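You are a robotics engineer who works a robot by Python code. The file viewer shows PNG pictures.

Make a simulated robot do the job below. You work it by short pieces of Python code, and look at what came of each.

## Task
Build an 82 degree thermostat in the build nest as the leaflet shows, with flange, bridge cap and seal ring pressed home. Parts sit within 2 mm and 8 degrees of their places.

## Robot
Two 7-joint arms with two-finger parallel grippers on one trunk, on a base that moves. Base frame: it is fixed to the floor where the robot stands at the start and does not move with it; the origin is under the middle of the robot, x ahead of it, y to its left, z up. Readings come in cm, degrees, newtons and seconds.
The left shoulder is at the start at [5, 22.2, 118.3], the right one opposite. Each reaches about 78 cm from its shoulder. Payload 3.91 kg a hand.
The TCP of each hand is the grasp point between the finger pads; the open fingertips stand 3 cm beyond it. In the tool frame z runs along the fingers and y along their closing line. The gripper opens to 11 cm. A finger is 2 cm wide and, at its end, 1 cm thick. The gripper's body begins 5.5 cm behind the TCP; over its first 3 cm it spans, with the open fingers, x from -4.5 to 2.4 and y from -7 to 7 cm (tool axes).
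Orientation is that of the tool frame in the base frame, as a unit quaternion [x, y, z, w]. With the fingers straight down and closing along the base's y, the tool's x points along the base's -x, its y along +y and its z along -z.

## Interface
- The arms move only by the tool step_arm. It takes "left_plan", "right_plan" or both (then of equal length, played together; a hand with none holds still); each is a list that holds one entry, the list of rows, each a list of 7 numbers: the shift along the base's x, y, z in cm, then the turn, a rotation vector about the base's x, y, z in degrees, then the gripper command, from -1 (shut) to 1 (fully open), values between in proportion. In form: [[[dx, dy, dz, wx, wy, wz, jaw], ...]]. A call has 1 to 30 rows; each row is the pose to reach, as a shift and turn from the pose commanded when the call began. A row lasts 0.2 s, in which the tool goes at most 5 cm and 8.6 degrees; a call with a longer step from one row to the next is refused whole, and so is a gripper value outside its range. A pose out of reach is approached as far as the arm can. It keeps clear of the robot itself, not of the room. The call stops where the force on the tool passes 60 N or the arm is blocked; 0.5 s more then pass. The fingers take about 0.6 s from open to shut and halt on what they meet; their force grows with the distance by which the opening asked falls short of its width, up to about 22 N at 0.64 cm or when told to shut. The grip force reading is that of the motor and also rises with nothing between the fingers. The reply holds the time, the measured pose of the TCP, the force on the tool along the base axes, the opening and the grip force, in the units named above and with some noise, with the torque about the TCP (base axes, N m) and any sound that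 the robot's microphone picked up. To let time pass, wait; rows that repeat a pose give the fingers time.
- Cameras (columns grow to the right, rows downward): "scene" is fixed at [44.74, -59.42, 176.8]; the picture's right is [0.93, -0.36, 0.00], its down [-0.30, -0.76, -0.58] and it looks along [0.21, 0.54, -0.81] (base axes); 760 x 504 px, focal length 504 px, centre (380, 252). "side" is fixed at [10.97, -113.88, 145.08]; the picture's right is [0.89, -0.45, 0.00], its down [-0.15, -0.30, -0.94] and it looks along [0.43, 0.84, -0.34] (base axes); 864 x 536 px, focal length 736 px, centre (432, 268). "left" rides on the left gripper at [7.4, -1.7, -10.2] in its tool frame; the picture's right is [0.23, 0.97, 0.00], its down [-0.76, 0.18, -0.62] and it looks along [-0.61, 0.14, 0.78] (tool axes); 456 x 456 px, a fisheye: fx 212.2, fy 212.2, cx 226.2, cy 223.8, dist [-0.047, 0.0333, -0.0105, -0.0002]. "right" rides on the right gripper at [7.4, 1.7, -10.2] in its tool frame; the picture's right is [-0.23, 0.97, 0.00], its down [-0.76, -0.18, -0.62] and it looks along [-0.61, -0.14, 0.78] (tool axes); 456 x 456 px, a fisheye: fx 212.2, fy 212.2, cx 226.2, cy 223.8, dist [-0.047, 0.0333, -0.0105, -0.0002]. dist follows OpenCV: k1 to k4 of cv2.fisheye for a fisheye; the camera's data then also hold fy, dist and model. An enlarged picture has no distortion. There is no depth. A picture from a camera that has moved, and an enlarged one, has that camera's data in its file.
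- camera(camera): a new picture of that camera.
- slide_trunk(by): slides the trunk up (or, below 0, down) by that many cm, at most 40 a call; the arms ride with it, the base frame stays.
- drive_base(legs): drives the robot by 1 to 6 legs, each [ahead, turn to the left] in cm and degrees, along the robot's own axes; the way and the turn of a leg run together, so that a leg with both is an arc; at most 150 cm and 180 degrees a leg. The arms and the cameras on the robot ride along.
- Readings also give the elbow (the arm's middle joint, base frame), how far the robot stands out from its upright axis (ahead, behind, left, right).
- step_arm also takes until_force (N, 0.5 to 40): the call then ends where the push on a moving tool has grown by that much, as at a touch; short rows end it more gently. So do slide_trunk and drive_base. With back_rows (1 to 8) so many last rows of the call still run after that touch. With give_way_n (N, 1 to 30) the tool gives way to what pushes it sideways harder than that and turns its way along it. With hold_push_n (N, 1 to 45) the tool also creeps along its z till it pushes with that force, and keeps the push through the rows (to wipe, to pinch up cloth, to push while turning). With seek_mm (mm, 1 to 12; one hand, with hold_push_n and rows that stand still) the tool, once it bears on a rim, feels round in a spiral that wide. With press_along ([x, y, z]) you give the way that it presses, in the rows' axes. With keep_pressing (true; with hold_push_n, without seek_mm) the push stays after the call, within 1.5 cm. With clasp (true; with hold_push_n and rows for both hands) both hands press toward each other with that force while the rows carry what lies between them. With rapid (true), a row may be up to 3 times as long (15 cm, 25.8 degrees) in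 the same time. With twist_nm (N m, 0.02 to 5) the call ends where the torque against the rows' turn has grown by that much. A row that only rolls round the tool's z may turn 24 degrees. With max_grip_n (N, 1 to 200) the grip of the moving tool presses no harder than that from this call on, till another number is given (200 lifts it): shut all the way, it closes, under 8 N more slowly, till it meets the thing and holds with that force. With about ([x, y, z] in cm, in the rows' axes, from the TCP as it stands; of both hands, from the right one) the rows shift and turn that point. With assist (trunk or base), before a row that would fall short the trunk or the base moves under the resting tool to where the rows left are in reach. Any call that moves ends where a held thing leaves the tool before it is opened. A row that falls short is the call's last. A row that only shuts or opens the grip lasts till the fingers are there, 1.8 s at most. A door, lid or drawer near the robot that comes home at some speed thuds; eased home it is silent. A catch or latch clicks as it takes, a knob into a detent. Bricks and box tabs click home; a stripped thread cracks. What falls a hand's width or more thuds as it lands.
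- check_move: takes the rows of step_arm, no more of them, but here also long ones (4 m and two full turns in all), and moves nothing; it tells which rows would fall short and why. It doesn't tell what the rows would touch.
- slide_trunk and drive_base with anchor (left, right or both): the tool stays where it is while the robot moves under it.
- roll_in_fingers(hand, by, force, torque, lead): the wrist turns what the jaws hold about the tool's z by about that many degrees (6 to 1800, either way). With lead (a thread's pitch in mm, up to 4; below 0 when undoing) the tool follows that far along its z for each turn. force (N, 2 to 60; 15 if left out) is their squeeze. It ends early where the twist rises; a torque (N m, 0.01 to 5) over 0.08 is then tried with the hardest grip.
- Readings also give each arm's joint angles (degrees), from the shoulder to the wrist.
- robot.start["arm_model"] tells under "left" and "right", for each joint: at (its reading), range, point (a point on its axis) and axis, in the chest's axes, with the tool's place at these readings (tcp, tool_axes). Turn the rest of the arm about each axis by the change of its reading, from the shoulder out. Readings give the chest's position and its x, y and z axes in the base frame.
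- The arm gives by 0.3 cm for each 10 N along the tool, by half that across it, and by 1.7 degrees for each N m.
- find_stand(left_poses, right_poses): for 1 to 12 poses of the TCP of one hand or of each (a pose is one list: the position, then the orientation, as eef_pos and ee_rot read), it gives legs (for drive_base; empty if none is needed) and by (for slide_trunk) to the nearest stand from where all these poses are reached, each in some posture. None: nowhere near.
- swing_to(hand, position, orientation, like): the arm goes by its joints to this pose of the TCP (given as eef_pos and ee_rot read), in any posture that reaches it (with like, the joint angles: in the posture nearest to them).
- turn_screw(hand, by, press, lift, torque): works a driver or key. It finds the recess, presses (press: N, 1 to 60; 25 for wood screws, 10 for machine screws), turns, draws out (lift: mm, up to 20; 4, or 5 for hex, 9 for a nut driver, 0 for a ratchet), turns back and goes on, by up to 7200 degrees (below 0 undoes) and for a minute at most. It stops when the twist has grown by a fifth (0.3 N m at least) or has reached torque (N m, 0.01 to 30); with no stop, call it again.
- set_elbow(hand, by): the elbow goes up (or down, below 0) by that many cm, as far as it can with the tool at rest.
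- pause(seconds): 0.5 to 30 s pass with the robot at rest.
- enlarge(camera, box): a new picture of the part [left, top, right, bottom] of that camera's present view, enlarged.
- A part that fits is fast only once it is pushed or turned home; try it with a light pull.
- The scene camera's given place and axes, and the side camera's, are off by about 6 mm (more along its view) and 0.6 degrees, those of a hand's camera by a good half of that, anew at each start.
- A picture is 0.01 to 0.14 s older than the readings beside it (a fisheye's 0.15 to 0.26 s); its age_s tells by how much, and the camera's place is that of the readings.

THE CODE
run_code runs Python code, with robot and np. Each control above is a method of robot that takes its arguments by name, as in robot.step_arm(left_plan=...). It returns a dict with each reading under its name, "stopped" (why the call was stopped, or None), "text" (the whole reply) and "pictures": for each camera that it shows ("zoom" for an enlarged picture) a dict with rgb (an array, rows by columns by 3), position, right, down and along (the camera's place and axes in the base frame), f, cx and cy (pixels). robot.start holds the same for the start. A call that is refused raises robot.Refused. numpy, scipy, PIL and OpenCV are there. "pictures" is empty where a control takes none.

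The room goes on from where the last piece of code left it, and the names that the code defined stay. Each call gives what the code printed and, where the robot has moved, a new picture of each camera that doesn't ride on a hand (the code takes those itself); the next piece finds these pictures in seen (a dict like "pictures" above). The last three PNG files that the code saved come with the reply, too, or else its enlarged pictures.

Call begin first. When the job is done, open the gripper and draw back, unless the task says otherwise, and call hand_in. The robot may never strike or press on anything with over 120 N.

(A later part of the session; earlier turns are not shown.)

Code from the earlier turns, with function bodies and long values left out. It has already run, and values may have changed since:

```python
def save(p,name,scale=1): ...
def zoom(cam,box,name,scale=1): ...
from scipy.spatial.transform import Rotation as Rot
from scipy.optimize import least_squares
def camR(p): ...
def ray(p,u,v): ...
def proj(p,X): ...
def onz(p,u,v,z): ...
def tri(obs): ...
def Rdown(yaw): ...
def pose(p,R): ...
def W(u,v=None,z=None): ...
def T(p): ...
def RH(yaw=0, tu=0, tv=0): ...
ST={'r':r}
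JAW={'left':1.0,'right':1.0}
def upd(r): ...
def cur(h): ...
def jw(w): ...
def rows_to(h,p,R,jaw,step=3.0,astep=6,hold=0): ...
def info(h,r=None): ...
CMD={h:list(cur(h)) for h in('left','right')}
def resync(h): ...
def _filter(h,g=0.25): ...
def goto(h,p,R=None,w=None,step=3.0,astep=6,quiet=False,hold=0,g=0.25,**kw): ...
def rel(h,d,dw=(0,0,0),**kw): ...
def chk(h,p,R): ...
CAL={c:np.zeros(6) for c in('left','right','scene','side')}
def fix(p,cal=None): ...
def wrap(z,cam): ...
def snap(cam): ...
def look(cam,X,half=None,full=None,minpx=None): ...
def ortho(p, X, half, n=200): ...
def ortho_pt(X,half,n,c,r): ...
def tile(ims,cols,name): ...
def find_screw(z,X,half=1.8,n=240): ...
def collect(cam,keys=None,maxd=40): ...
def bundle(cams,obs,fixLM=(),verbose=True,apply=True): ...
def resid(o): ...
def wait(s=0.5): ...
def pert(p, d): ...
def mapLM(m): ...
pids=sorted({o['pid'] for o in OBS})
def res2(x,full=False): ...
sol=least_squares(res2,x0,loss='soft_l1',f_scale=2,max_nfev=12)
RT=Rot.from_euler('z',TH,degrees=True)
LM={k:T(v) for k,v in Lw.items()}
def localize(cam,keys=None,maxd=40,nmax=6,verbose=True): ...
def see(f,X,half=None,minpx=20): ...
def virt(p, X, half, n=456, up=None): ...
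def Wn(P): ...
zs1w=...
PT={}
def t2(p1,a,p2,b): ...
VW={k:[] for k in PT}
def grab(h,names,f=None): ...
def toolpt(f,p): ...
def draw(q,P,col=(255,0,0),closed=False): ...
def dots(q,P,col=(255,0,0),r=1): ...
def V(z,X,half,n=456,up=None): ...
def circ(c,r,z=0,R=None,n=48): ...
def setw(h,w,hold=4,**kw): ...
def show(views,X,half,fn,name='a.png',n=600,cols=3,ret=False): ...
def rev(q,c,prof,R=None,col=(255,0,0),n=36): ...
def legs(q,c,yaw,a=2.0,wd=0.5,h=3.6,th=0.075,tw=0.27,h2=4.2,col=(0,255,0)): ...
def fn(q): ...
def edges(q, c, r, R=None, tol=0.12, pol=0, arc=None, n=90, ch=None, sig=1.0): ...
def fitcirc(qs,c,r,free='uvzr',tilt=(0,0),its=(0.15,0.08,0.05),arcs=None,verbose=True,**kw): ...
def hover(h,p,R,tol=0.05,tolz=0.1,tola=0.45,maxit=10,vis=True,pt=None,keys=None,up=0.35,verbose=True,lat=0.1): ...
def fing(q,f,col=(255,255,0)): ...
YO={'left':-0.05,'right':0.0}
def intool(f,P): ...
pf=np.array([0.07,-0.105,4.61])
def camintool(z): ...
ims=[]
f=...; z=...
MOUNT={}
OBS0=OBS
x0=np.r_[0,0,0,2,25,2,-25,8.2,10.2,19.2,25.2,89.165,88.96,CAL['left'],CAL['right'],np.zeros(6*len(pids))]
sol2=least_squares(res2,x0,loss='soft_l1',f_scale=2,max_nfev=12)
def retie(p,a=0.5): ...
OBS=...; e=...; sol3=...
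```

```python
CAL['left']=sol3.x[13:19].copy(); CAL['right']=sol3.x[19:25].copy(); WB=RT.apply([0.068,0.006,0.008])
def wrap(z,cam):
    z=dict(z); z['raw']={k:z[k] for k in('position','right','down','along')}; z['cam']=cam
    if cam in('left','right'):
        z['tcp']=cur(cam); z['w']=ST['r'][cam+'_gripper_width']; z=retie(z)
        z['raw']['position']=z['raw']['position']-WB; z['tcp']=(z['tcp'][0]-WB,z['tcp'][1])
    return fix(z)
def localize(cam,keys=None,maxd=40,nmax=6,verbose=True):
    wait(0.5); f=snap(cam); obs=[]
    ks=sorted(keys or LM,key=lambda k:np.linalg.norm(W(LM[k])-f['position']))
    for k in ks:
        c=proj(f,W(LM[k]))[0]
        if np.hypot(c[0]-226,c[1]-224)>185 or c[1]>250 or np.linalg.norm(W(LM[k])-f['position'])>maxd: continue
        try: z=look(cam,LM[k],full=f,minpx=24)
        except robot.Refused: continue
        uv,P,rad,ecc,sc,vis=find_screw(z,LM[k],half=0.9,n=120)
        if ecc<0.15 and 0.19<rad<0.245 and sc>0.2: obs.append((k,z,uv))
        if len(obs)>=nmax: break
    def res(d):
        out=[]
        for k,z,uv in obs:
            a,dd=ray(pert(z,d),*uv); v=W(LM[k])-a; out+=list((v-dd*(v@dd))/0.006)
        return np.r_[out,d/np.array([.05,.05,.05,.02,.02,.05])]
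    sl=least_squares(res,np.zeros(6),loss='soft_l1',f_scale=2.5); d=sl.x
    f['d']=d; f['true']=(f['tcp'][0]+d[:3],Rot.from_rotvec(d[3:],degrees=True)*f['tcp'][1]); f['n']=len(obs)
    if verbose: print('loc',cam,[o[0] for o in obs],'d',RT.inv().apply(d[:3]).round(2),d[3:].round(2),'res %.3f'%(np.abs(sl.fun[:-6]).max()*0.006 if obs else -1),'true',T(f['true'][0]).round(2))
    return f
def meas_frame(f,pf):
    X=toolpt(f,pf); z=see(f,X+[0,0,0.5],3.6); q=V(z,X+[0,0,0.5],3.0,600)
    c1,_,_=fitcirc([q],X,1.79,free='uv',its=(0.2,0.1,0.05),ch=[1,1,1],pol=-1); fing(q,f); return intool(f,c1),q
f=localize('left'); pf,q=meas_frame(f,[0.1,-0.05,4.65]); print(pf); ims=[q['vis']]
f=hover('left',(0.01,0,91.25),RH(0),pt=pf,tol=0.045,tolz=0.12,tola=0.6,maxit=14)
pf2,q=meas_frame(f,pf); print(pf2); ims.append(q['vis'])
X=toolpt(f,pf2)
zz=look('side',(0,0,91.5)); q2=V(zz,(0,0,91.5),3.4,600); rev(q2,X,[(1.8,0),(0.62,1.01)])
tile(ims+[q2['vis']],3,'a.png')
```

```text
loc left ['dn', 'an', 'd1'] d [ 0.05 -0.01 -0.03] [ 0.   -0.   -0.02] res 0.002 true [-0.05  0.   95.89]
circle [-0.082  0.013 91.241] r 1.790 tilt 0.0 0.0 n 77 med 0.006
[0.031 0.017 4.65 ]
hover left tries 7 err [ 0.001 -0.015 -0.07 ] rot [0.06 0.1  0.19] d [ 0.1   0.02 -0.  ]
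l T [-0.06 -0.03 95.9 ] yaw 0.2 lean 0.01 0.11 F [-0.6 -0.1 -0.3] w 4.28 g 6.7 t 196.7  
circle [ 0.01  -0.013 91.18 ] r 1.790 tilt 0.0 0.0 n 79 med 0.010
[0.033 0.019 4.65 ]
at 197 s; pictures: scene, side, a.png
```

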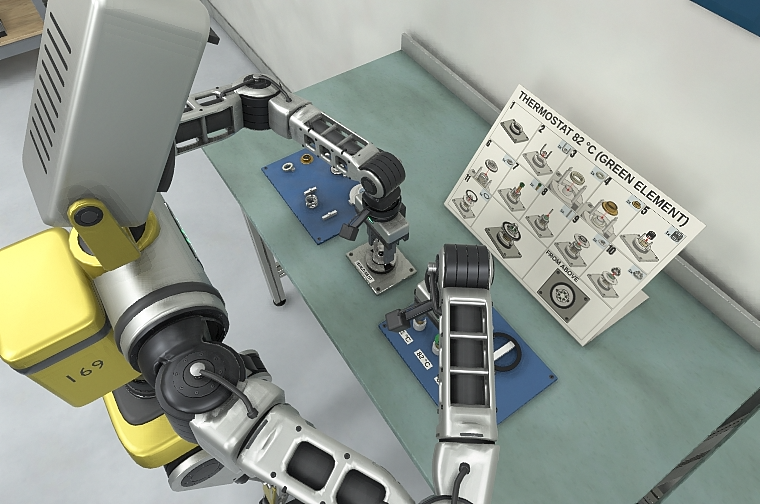

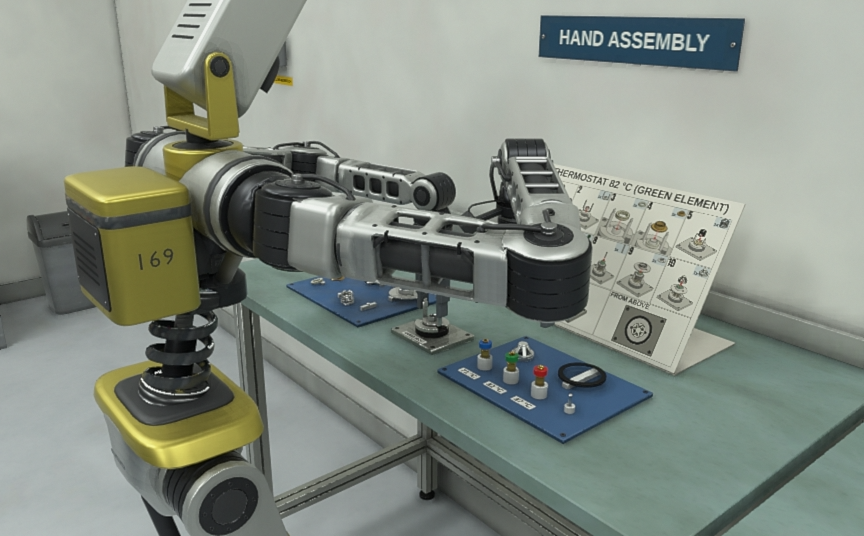

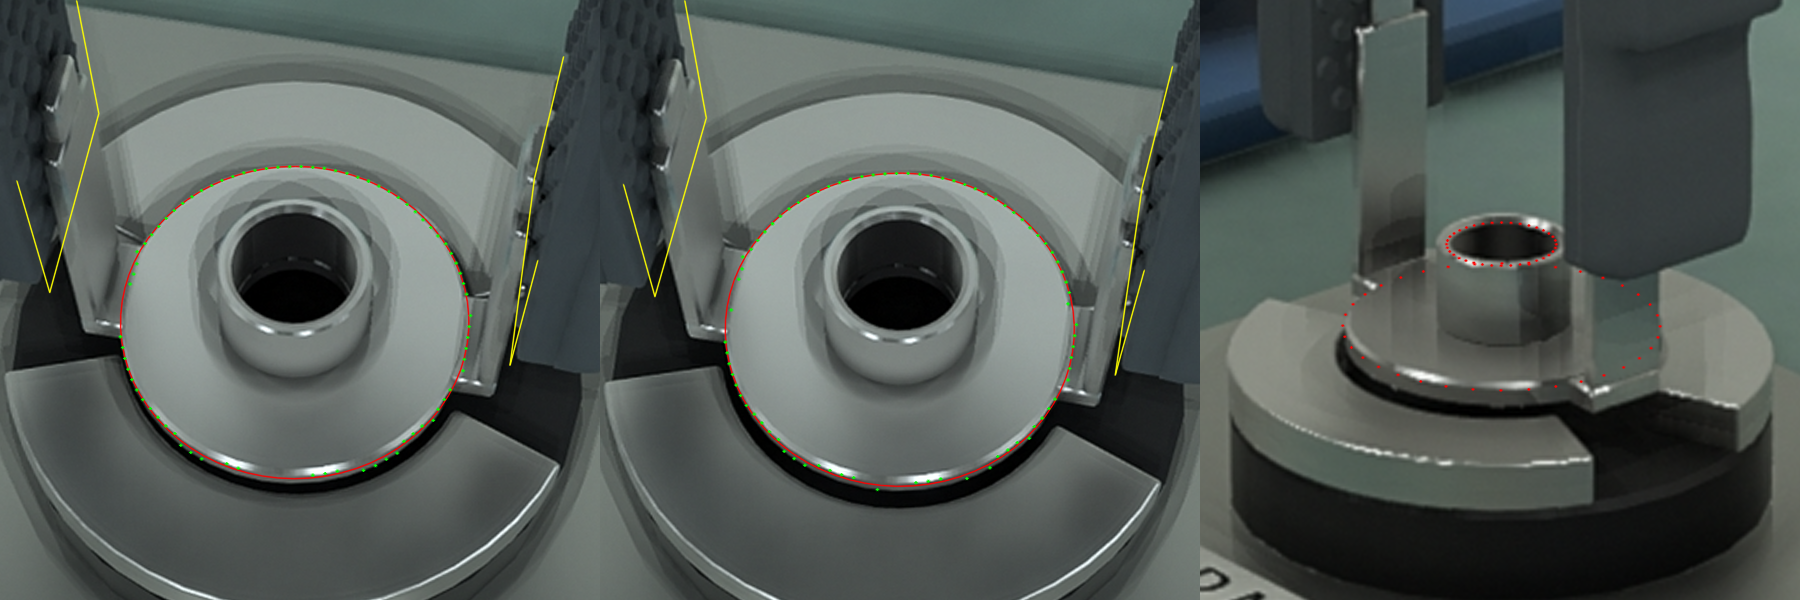

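```python
def down(h,dz,F=2.5,step=0.08,**kw):
    r=rel(h,(0,0,-dz),step=step,until_force=F,quiet=True,**kw); st=r['stopped']
    snd=[l for l in r['text'].split('\n') if 'sound' in l or 'heard' in l or 'click' in l]
    print('down: stopped' if st else 'down: free', snd if snd else '', '' if (not st or 'changed by as much' in st) else st)
    if st:
        CMD[h]=[CMD[h][0],CMD[h][1]]
    wait(0.5); info(h); return r
def goto(h,p,R=None,w=None,step=3.0,astep=6,quiet=False,hold=0,g=0.25,**kw):
    if w is not None: JAW[h]=jw(w)
    if R is None: R=CMD[h][1]
    P=W(p)
    while True:
        p0,R0=CMD[h]; dp=P-p0; dw=(R*R0.inv()).as_rotvec(degrees=True)
        n=int(max(1,np.ceil(np.linalg.norm(dp)/step-1e-6),np.ceil(np.linalg.norm(dw)/astep-1e-6)))
        m=min(n,30-hold)
        rows=[[*map(float,dp*k/n),*map(float,dw*k/n),JAW[h]] for k in range(1,m+1)]
        if m==n: rows+=[rows[-1]]*hold
        r=upd(robot.step_arm(**{h+'_plan':[rows]},**kw))
        CMD[h]=[p0+dp*m/n,Rot.from_rotvec(dw*m/n,degrees=True)*R0]
        if r['stopped']:
            if "row's line" in r['stopped'] and np.linalg.norm(dp)>1e-6:
                t=(cur(h)[0]-p0)@dp/(dp@dp); CMD[h]=[p0+t*dp,Rot.from_rotvec(dw*np.clip(t,0,1),degrees=True)*R0]
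            else: resync(h)
            break
        if np.linalg.norm(cur(h)[0]-CMD[h][0])>0.9: print('far from cmd',T(CMD[h][0])); resync(h); r['stopped']='short'; break
        if m==n: _filter(h,g); break
    if not quiet: info(h)
    return r
pf=pf2
r=down('left',0.9)
f=localize('left'); p3,q=meas_frame(f,pf); print(p3); X=toolpt(f,p3)
zz=look('side',(0,0,91.5)); q2=V(zz,(0,0,91.5),3.4,600); rev(q2,X,[(1.8,0),(0.62,1.01)])
tile([q['vis'],q2['vis']],2,'a.png')
```

```text
down: stopped  
l T [ 0.07  0.09 95.18] yaw 0.3 lean 0.00 0.00 F [ 0.1  0.1 -0.2] w 4.28 g 6.5 t 200.0  
loc left ['dn', 'an', 'd1'] d [ 0.03 -0.05  0.  ] [-0.   -0.    0.04] res 0.003 true [ 0.03 -0.05 95.2 ]
circle [-0.008 -0.027 90.555] r 1.790 tilt 0.0 0.0 n 75 med 0.009
[0.037 0.027 4.65 ]
at 201 s; pictures: scene, side, a.png
```

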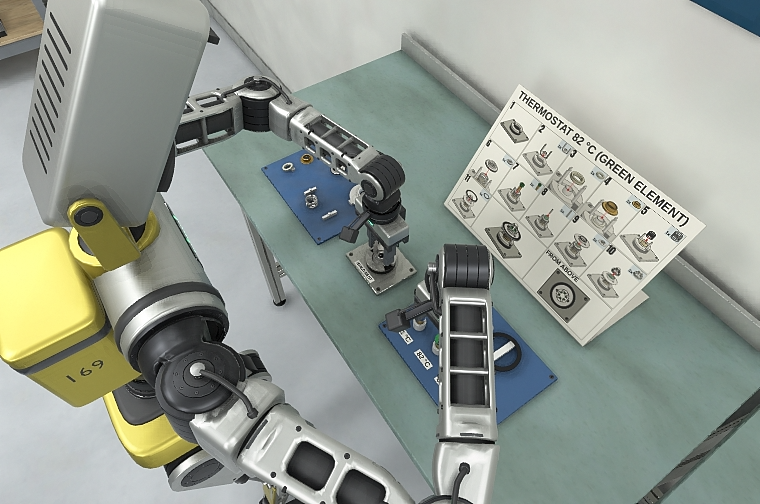

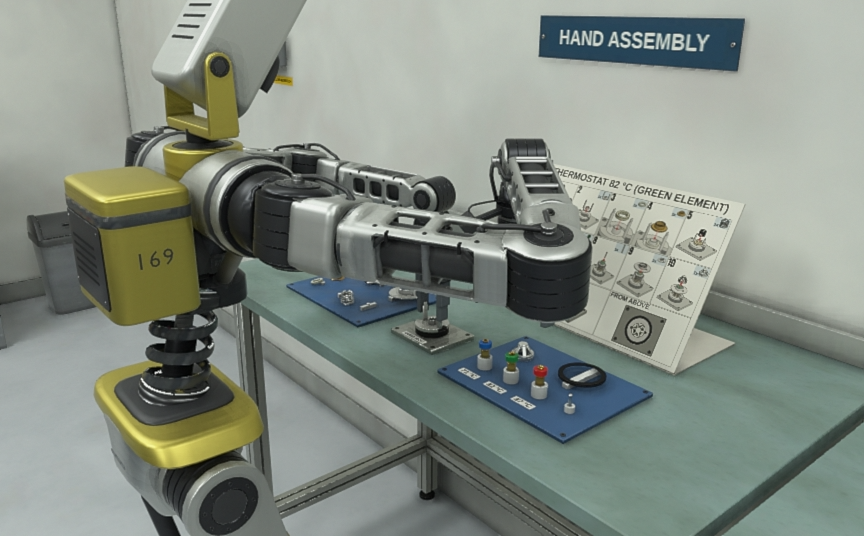

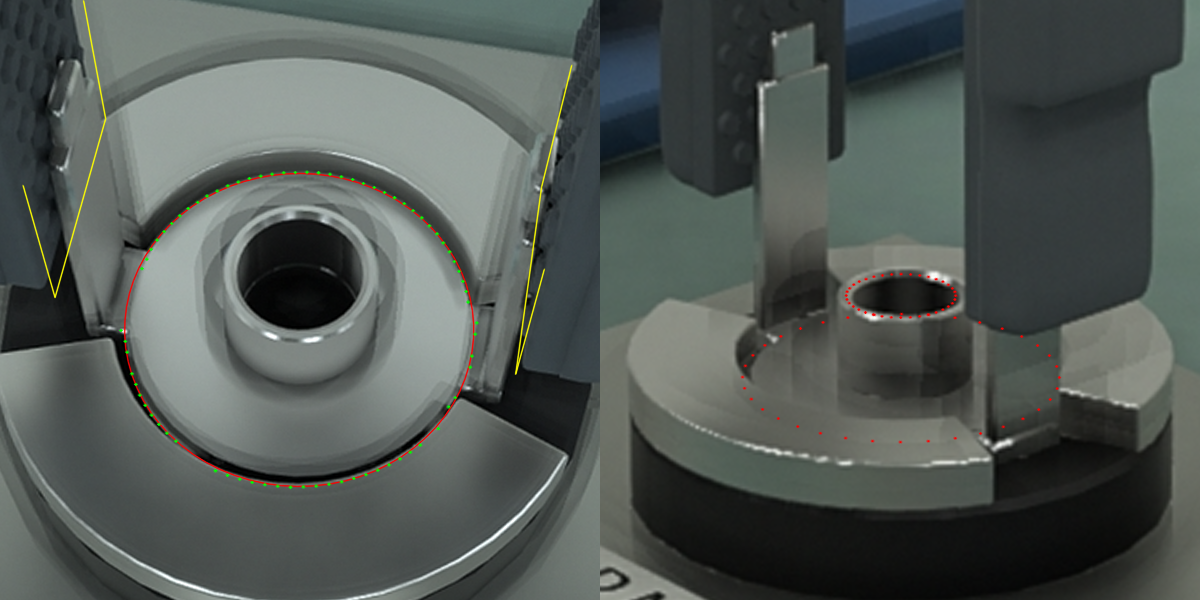

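```python
setw('left',5.4,hold=5)
rel('left',(0,0,3.5),step=0.7)
f=localize('left'); NV=[see(f,(0,0,92.3),3.6)]
goto('left',(0,0,100),RH(-90)); f=localize('left'); NV.append(see(f,(0,0,92.3),3.6))
qs=[V(z,(0,0,92.3),3.2,600) for z in NV]
cb,_,_=fitcirc(qs,[0,0,91.53],0.616,pol=1,ch=[1,1,1],its=(0.1,0.05,0.03))
for q in qs: legs(q,[cb[0],cb[1],90.29],0,a=2.06,h=3.4,h2=3.9)
ims=[q['vis'] for q in qs]
qr=[V(z,PT['ring'],2.0,600) for z in VW['ring']]
c,r_,tl=fitcirc(qr,[-3.05,34.68,89.7],1.25,free='uvzrab',tilt=(-10,-12),pol=-1,ch=[1,1,0],its=(0.2,0.12,0.08,0.04))
q=V(zs1w,PT['ring'],2.0,600); draw(q,circ(c,r_,0,Rot.from_rotvec([*tl,0],degrees=True)),closed=True)
tile(ims+[x['vis'] for x in qr+[q]],3,'a.png')
```

```text
l T [ 0.07  0.09 95.18] yaw 0.3 lean 0.00 0.00 F [ 0.1  0.4 -0.2] w 5.37 g 0.2 t 201.9  
l T [ 0.12  0.01 98.66] yaw 0.3 lean -0.10 0.13 F [ 0.2 -0.3  0.6] w 5.37 g 0.1 t 203.2  
loc left ['dn', 'an', 'd1', 'b2'] d [-0.02 -0.01 -0.03] [0.   0.   0.06] res 0.007 true [ 0.02 -0.08 98.68]
l T [  0.06   0.01 100.13] yaw -90.1 lean 0.11 0.23 F [-0.4 -0.2 -0.3] w 5.37 g 0.1 t 207.2  
loc left ['an', 'bn', 'cn'] d [-0.07  0.01 -0.02] [-0.  0. -0.] res 0.002 true [ -0.15  -0.01 100.04]
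circle [ 0.055 -0.024 91.489] r 0.617 tilt 0.0 0.0 n 179 med 0.002
circle [-3.265 34.551 89.713] r 1.287 tilt -13.5 -7.6 n 177 med 0.005
at 208 s; pictures: scene, side, a.png
```

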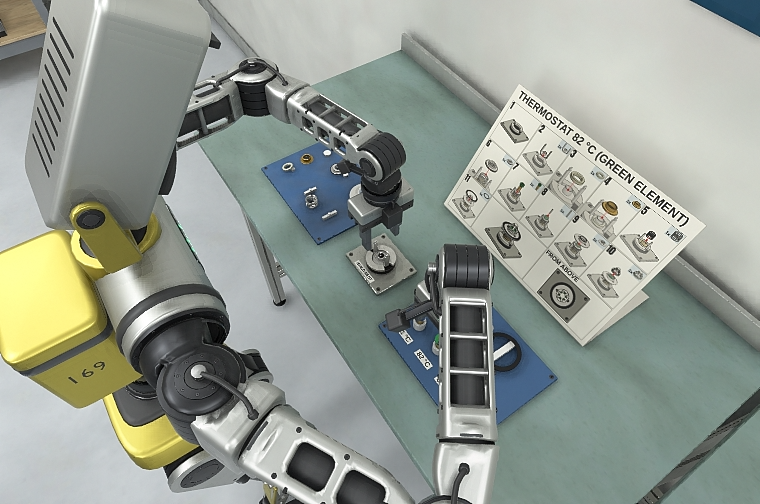

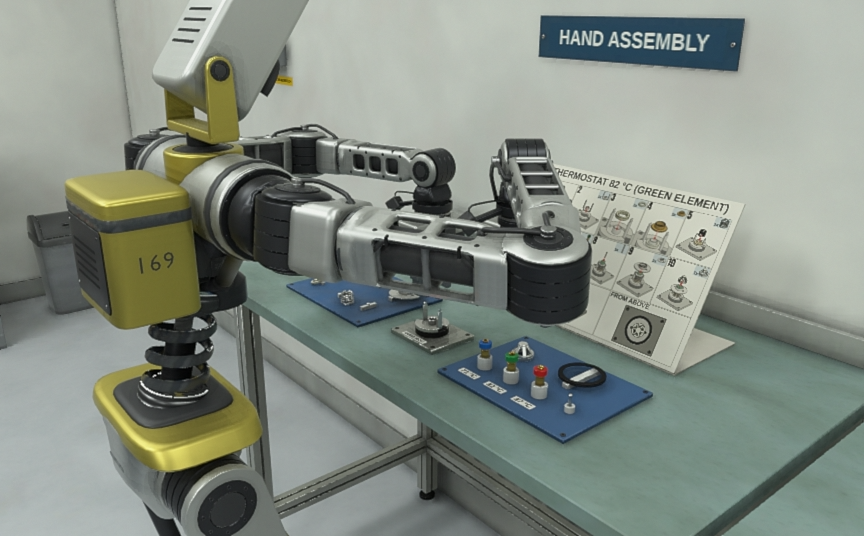

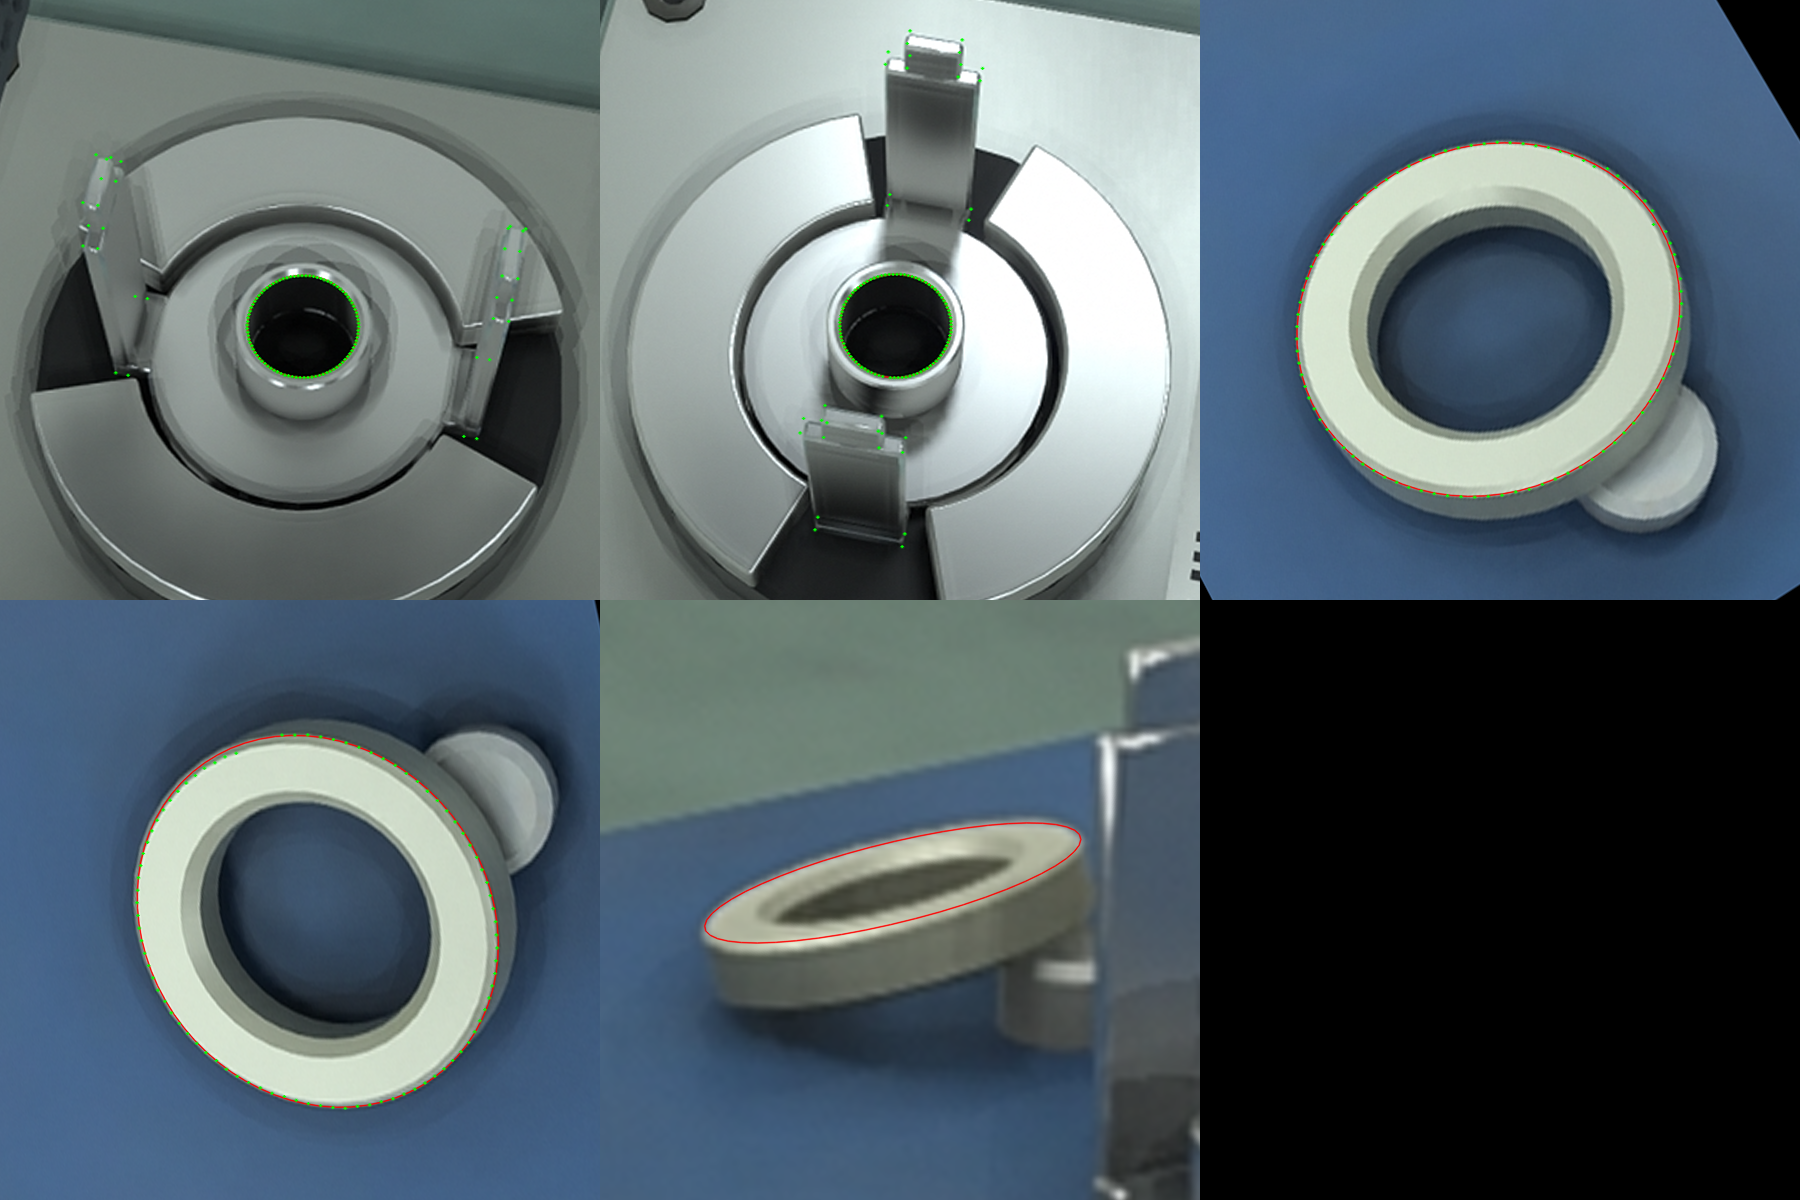

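```python
BOSS=cb.copy(); YO['left']=0.02
RC=c.copy(); Rr=RH(-60.6,*tl); nr=Rot.from_rotvec([*tl,0],degrees=True).apply([0,0,1])
print(chk('left',RC+nr*2.55,Rr))
goto('left',(0,10,101),RH(-80),w=3.8)
goto('left',RC+nr*9,Rr)
goto('left',RC+nr*4.5,Rr,step=1)
f=localize('left'); z=see(f,RC,2.8); VW['ring'].append(z)
qr=[V(z,RC,2.6,600) for z in VW['ring']]
c,r_,tl=fitcirc(qr,RC,1.287,free='uvzrab',tilt=tl,pol=-1,ch=[1,1,0],its=(0.12,0.08,0.04))
fing(qr[-1],f); tile([q['vis'] for q in qr],3,'a.png')
```

```text
every row is in reach
l T [  0.06  10.13 101.12] yaw -79.8 lean 0.09 0.24 F [ 0.1 -0.2 -0.2] w 3.74 g 0.0 t 208.8  
l T [-4.49 36.56 98.54] yaw -60.7 lean -7.46 13.73 F [-0.1 -0.6  0.6] w 3.74 g 0.0 t 211.3  
l T [-3.96 35.52 93.97] yaw -60.4 lean -7.73 13.01 F [ 0.3 -0.5 -0.1] w 3.74 g 0.0 t 212.9  
loc left ['a1', 'b1'] d [-0.03 -0.04 -0.02] [-0.   -0.   -0.04] res 0.002 true [-4.1  35.43 94.02]
circle [-3.268 34.569 89.647] r 1.297 tilt -14.0 -8.1 n 267 med 0.004
at 213 s; pictures: scene, side, a.png
```

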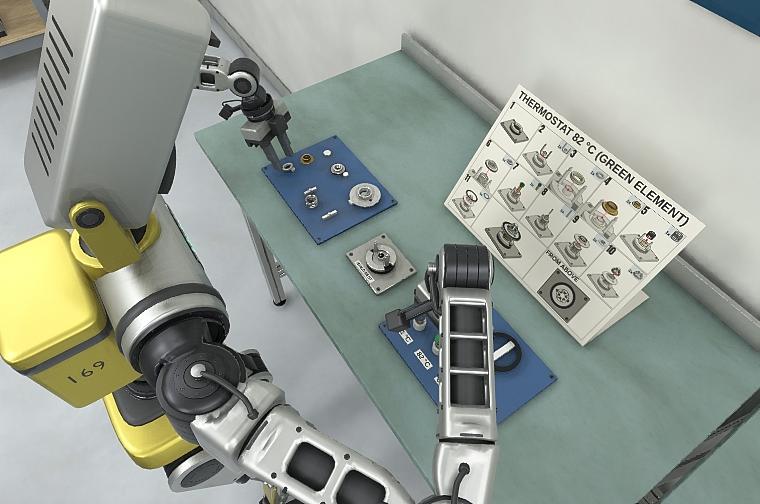

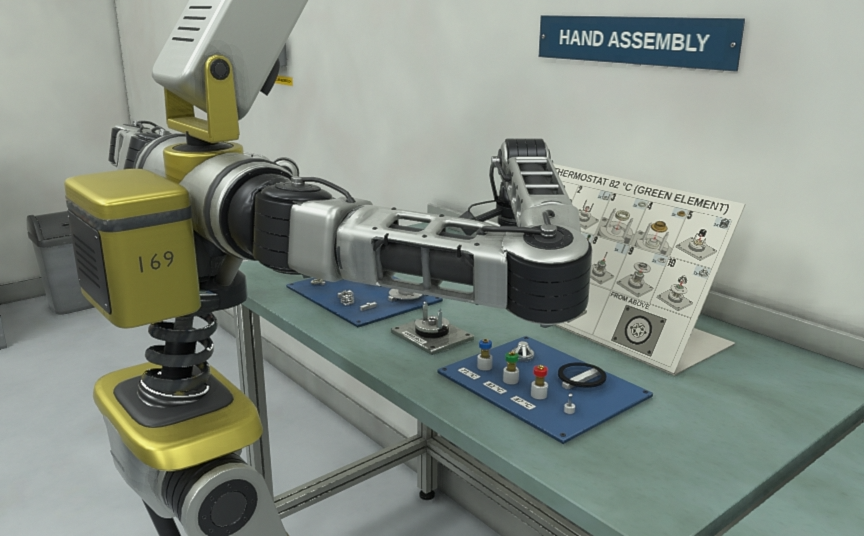

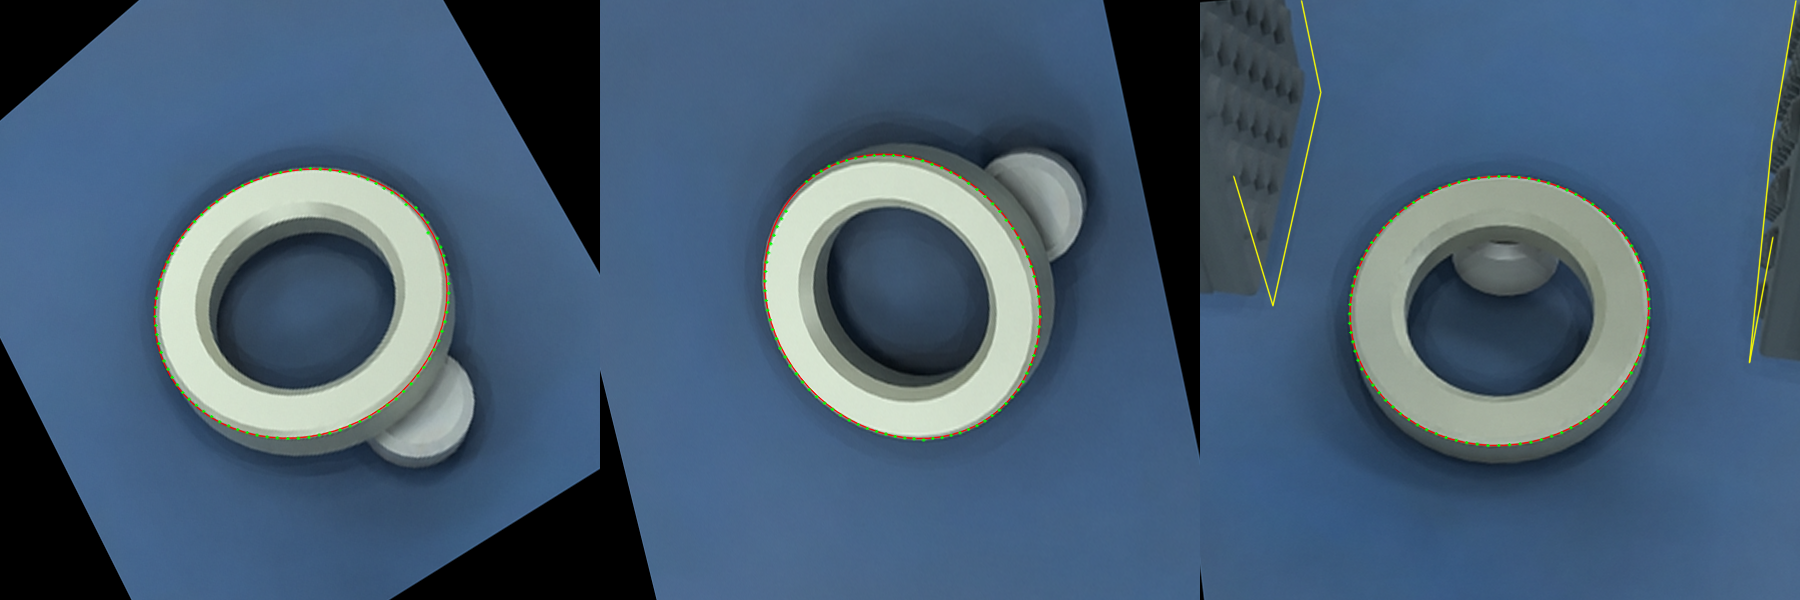

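```python
RC=c.copy(); Rr=RH(-60,*tl); nr=Rot.from_rotvec([*tl,0],degrees=True).apply([0,0,1])
goto('left',RC+nr*2.9,Rr,step=0.3,until_force=3)
f=hover('left',RC,Rr,pt=(0,YO['left'],2.58),tol=0.07,tolz=0.08,tola=0.7,maxit=12)
setw('left',3.1)
setw('left',0,hold=6,max_grip_n=10)
f=localize('left'); z=see(f,RC,2.8); q=V(z,RC,2.4,600)
c1,_,t1=fitcirc([q],RC,1.297,free='uvab',tilt=tl,pol=-1,ch=[1,1,0],its=(0.12,0.08,0.04)); fing(q,f); pr=intool(f,c1); print(pr)
ims=[q['vis']]
rel('left',nr*1.5,step=0.4); rel('left',(0,0,3),step=1)
goto('left',(-3,33,99),RH(-90))
f=localize('left'); X=toolpt(f,pr); z=see(f,X,2.8); q=V(z,X,2.4,600)
c1,_,t1=fitcirc([q],X,1.297,free='uvzab',pol=-1,ch=[1,1,0],its=(0.12,0.08,0.04)); fing(q,f); print(intool(f,c1)); ims.append(q['vis'])
q=V(look('scene',X),X,2.4,600); rev(q,c1,[(1.3,0),(1.3,-0.45)]); ims.append(q['vis'])
tile(ims,3,'a.png')
```

```text
l T [-3.66 35.19 92.53] yaw -59.8 lean -7.90 13.78 F [ 0.5 -0.1  0.2] w 3.74 g 0.1 t 215.0  
hover left tries 5 err [-0.061  0.032 -0.03 ] rot [ 0.13  0.03 -0.15] d [-0.05  0.02  0.02]
l T [-3.57 35.23 92.05] yaw -60.0 lean -8.07 13.93 F [ 0.2 -0.1 -0.2] w 3.74 g 0.0 t 223.4  
l T [-3.57 35.23 92.06] yaw -60.0 lean -8.07 13.93 F [ 0.   0.1 -0.3] w 3.08 g 0.1 t 224.6  
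l T [-3.57 35.23 92.05] yaw -60.0 lean -8.07 13.93 F [-0.2 -0.1 -0. ] w 2.49 g 8.0 t 226.4  
loc left ['a1', 'b1'] d [-0.05  0.02  0.02] [ 0.   -0.   -0.01] res 0.001 true [-3.71 35.21 92.1 ]
circle [-3.297 34.55  89.647] r 1.297 tilt -14.1 -7.7 n 80 med 0.002
[-0.072  0.02   2.572]
l T [-3.7  35.63 93.48] yaw -60.0 lean -8.14 13.83 F [-0.9 -0.8  0.3] w 2.49 g 8.9 t 228.1  
l T [-3.71 35.68 96.57] yaw -60.1 lean -7.96 13.86 F [-0.9 -0.8  0.3] w 2.49 g 8.6 t 229.1  
l T [-3.03 32.92 99.01] yaw -90.2 lean 0.02 0.16 F [-0.2  0.2  0.6] w 2.49 g 7.9 t 230.7  
loc left ['a1', 'b1'] d [-0.01  0.02 -0.01] [ 0.   -0.   -0.05] res 0.002 true [-3.13 32.96 98.9 ]
circle [-3.043 32.633 95.868] r 1.297 tilt -3.8 1.5 n 88 med 0.006
[-0.326  0.079  3.034]
at 231 s; pictures: scene, side, a.png
```

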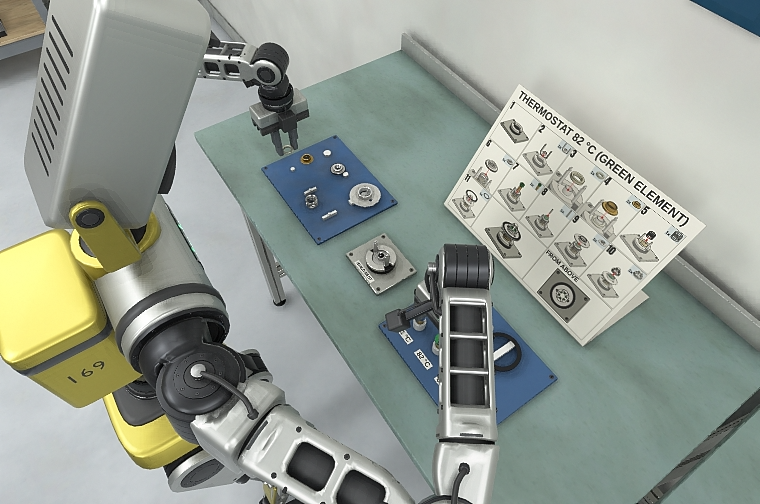

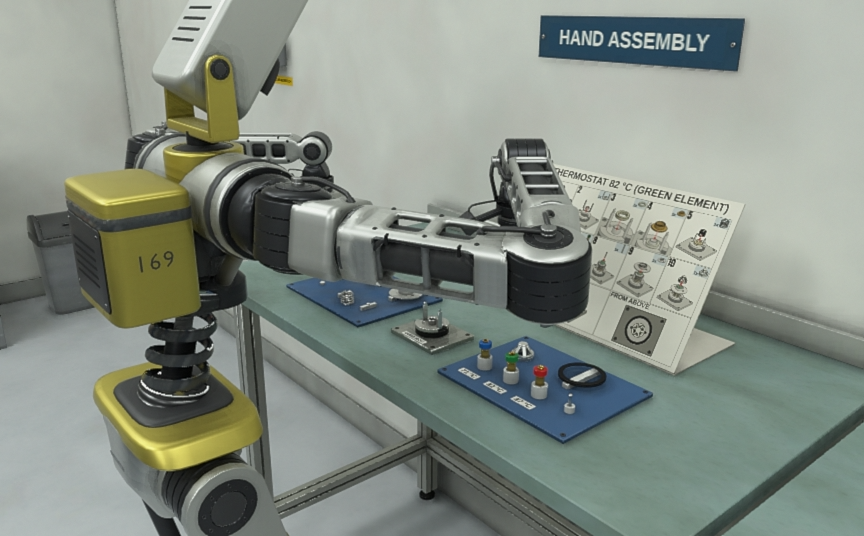

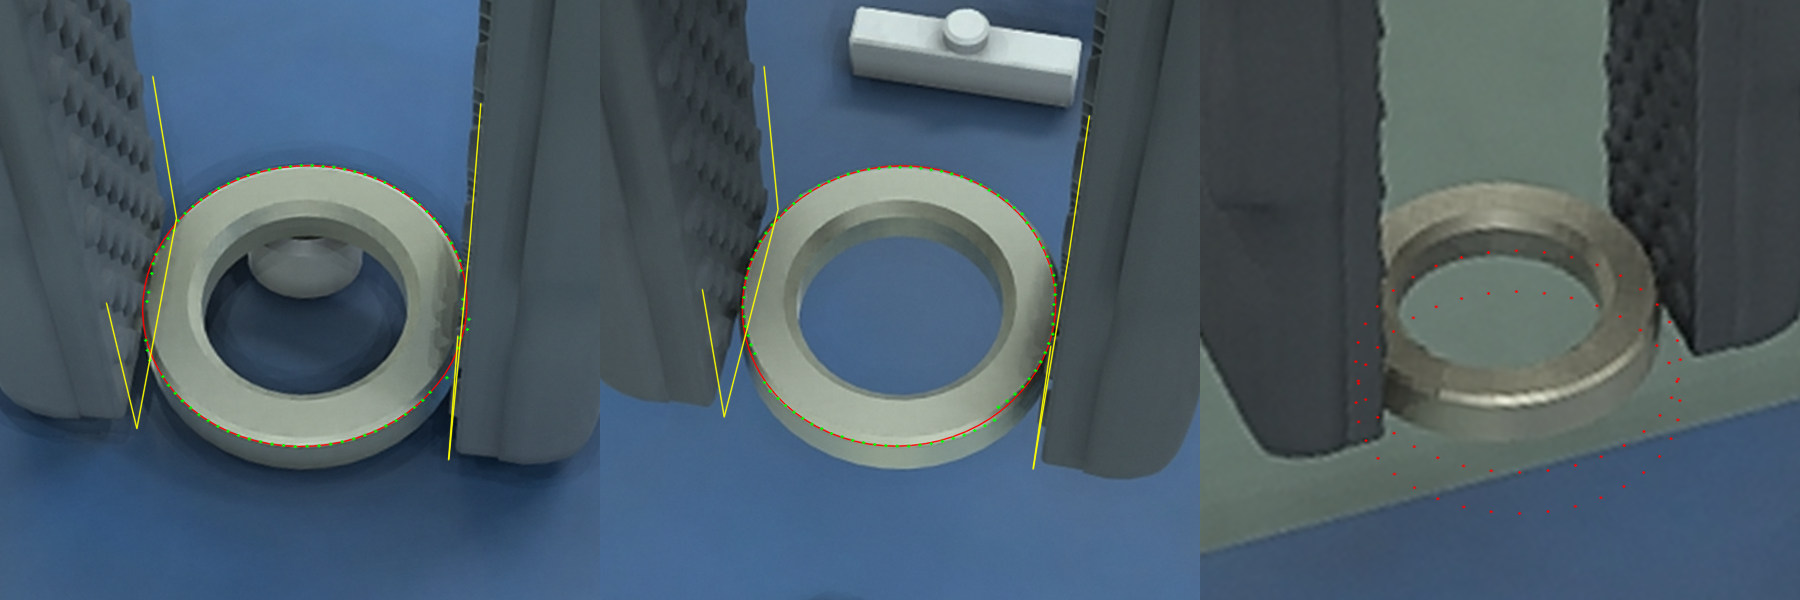

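```python
goto('left',(BOSS[0],BOSS[1],99.5),RH(-90))
goto('left',(BOSS[0],BOSS[1],95.4),RH(-90),step=0.8,until_force=3)
f=hover('left',(BOSS[0],BOSS[1],92.2),RH(-90),pt=pr,tol=0.04,tolz=0.1,tola=0.6,maxit=14)
def views3(f,X,half,fn,name='a.png',n=600,extra=()):
    ims=[]
    for z in [see(f,X,half+0.4),look('side',X),look('scene',X),*extra]:
        q=V(z,X,half,n); fn(q); ims.append(q['vis'])
    tile(ims,3,name)
X=toolpt(f,pr)
def fn(q): rev(q,X,[(1.297,0),(1.297,-0.42)]); rev(q,BOSS,[(0.617,0)],col=(0,255,0))
views3(f,X,2.6,fn)
```

```text
l T [ 0.02 -0.21 99.45] yaw -90.0 lean 0.07 -0.09 F [-0.1 -0.4 -0.2] w 2.49 g 8.4 t 234.0  
l T [ 0.04 -0.07 95.34] yaw -90.0 lean 0.07 -0.09 F [-0.2  0.2  0. ] w 2.49 g 9.1 t 236.0  
hover left tries 4 err [-0.026 -0.024 -0.02 ] rot [0.07 0.21 0.04] d [ 0.07  0.03 -0.  ]
l T [-0.02 -0.07 94.81] yaw -90.0 lean 0.09 0.07 F [-0.1 -0.1  0.1] w 2.49 g 8.3 t 243.1
at 243 s; pictures: scene, side, a.png
```

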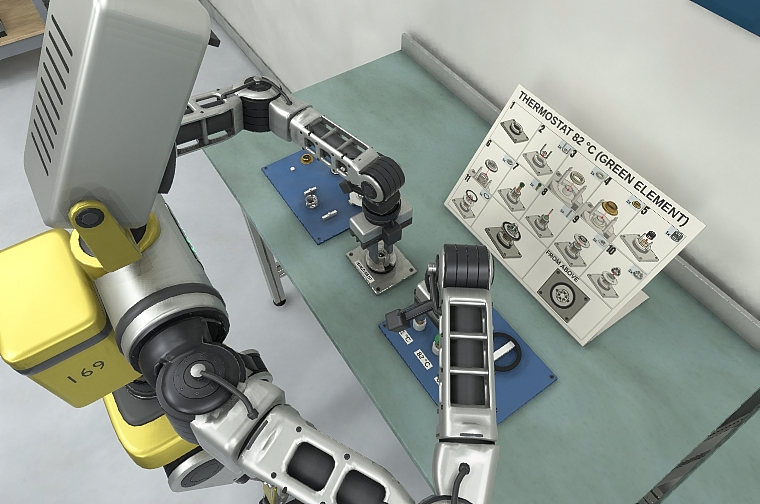

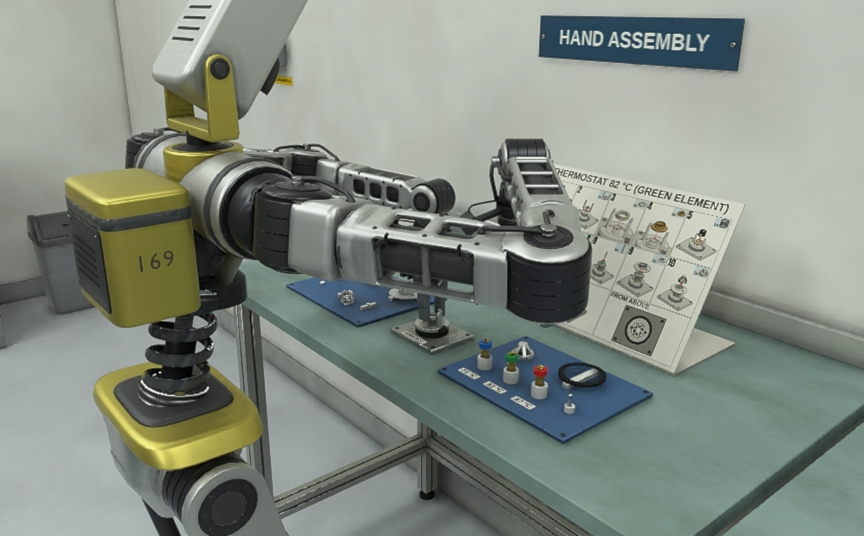

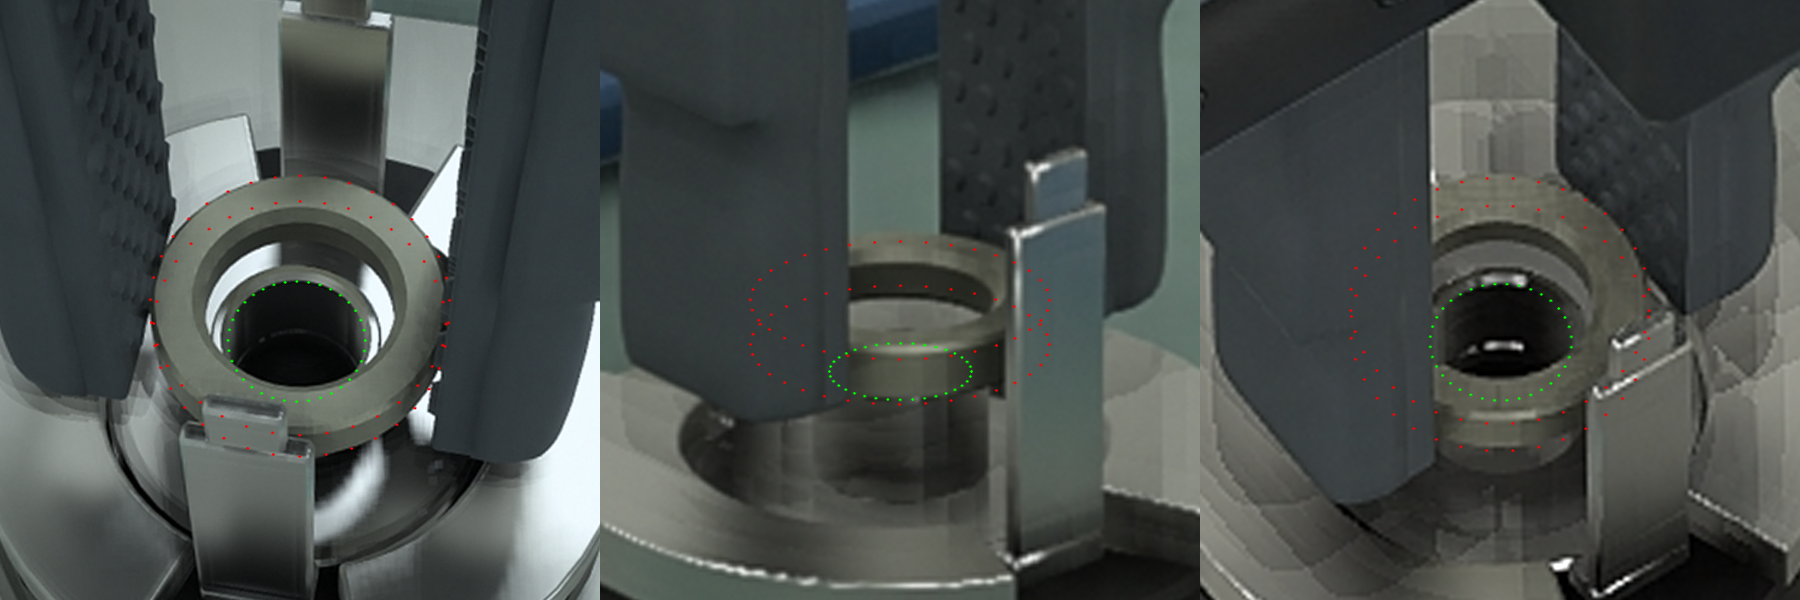

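```python
r=down('left',0.75)
f=localize('left'); X=toolpt(f,pr); print(X)
views3(f,X,2.6,fn)
```

```text
down: free  
l T [ 0.17 -0.18 94.03] yaw -90.0 lean 0.07 -0.09 F [ 0.2 -0.1  0.1] w 2.49 g 7.8 t 245.9  
loc left ['an', 'bn', 'dn'] d [ 0.01  0.11 -0.01] [0.   0.   0.03] res 0.003 true [-0.02 -0.03 94.04]
[-0.002 -0.102 91.466]
at 246 s; pictures: scene, side, a.png
```

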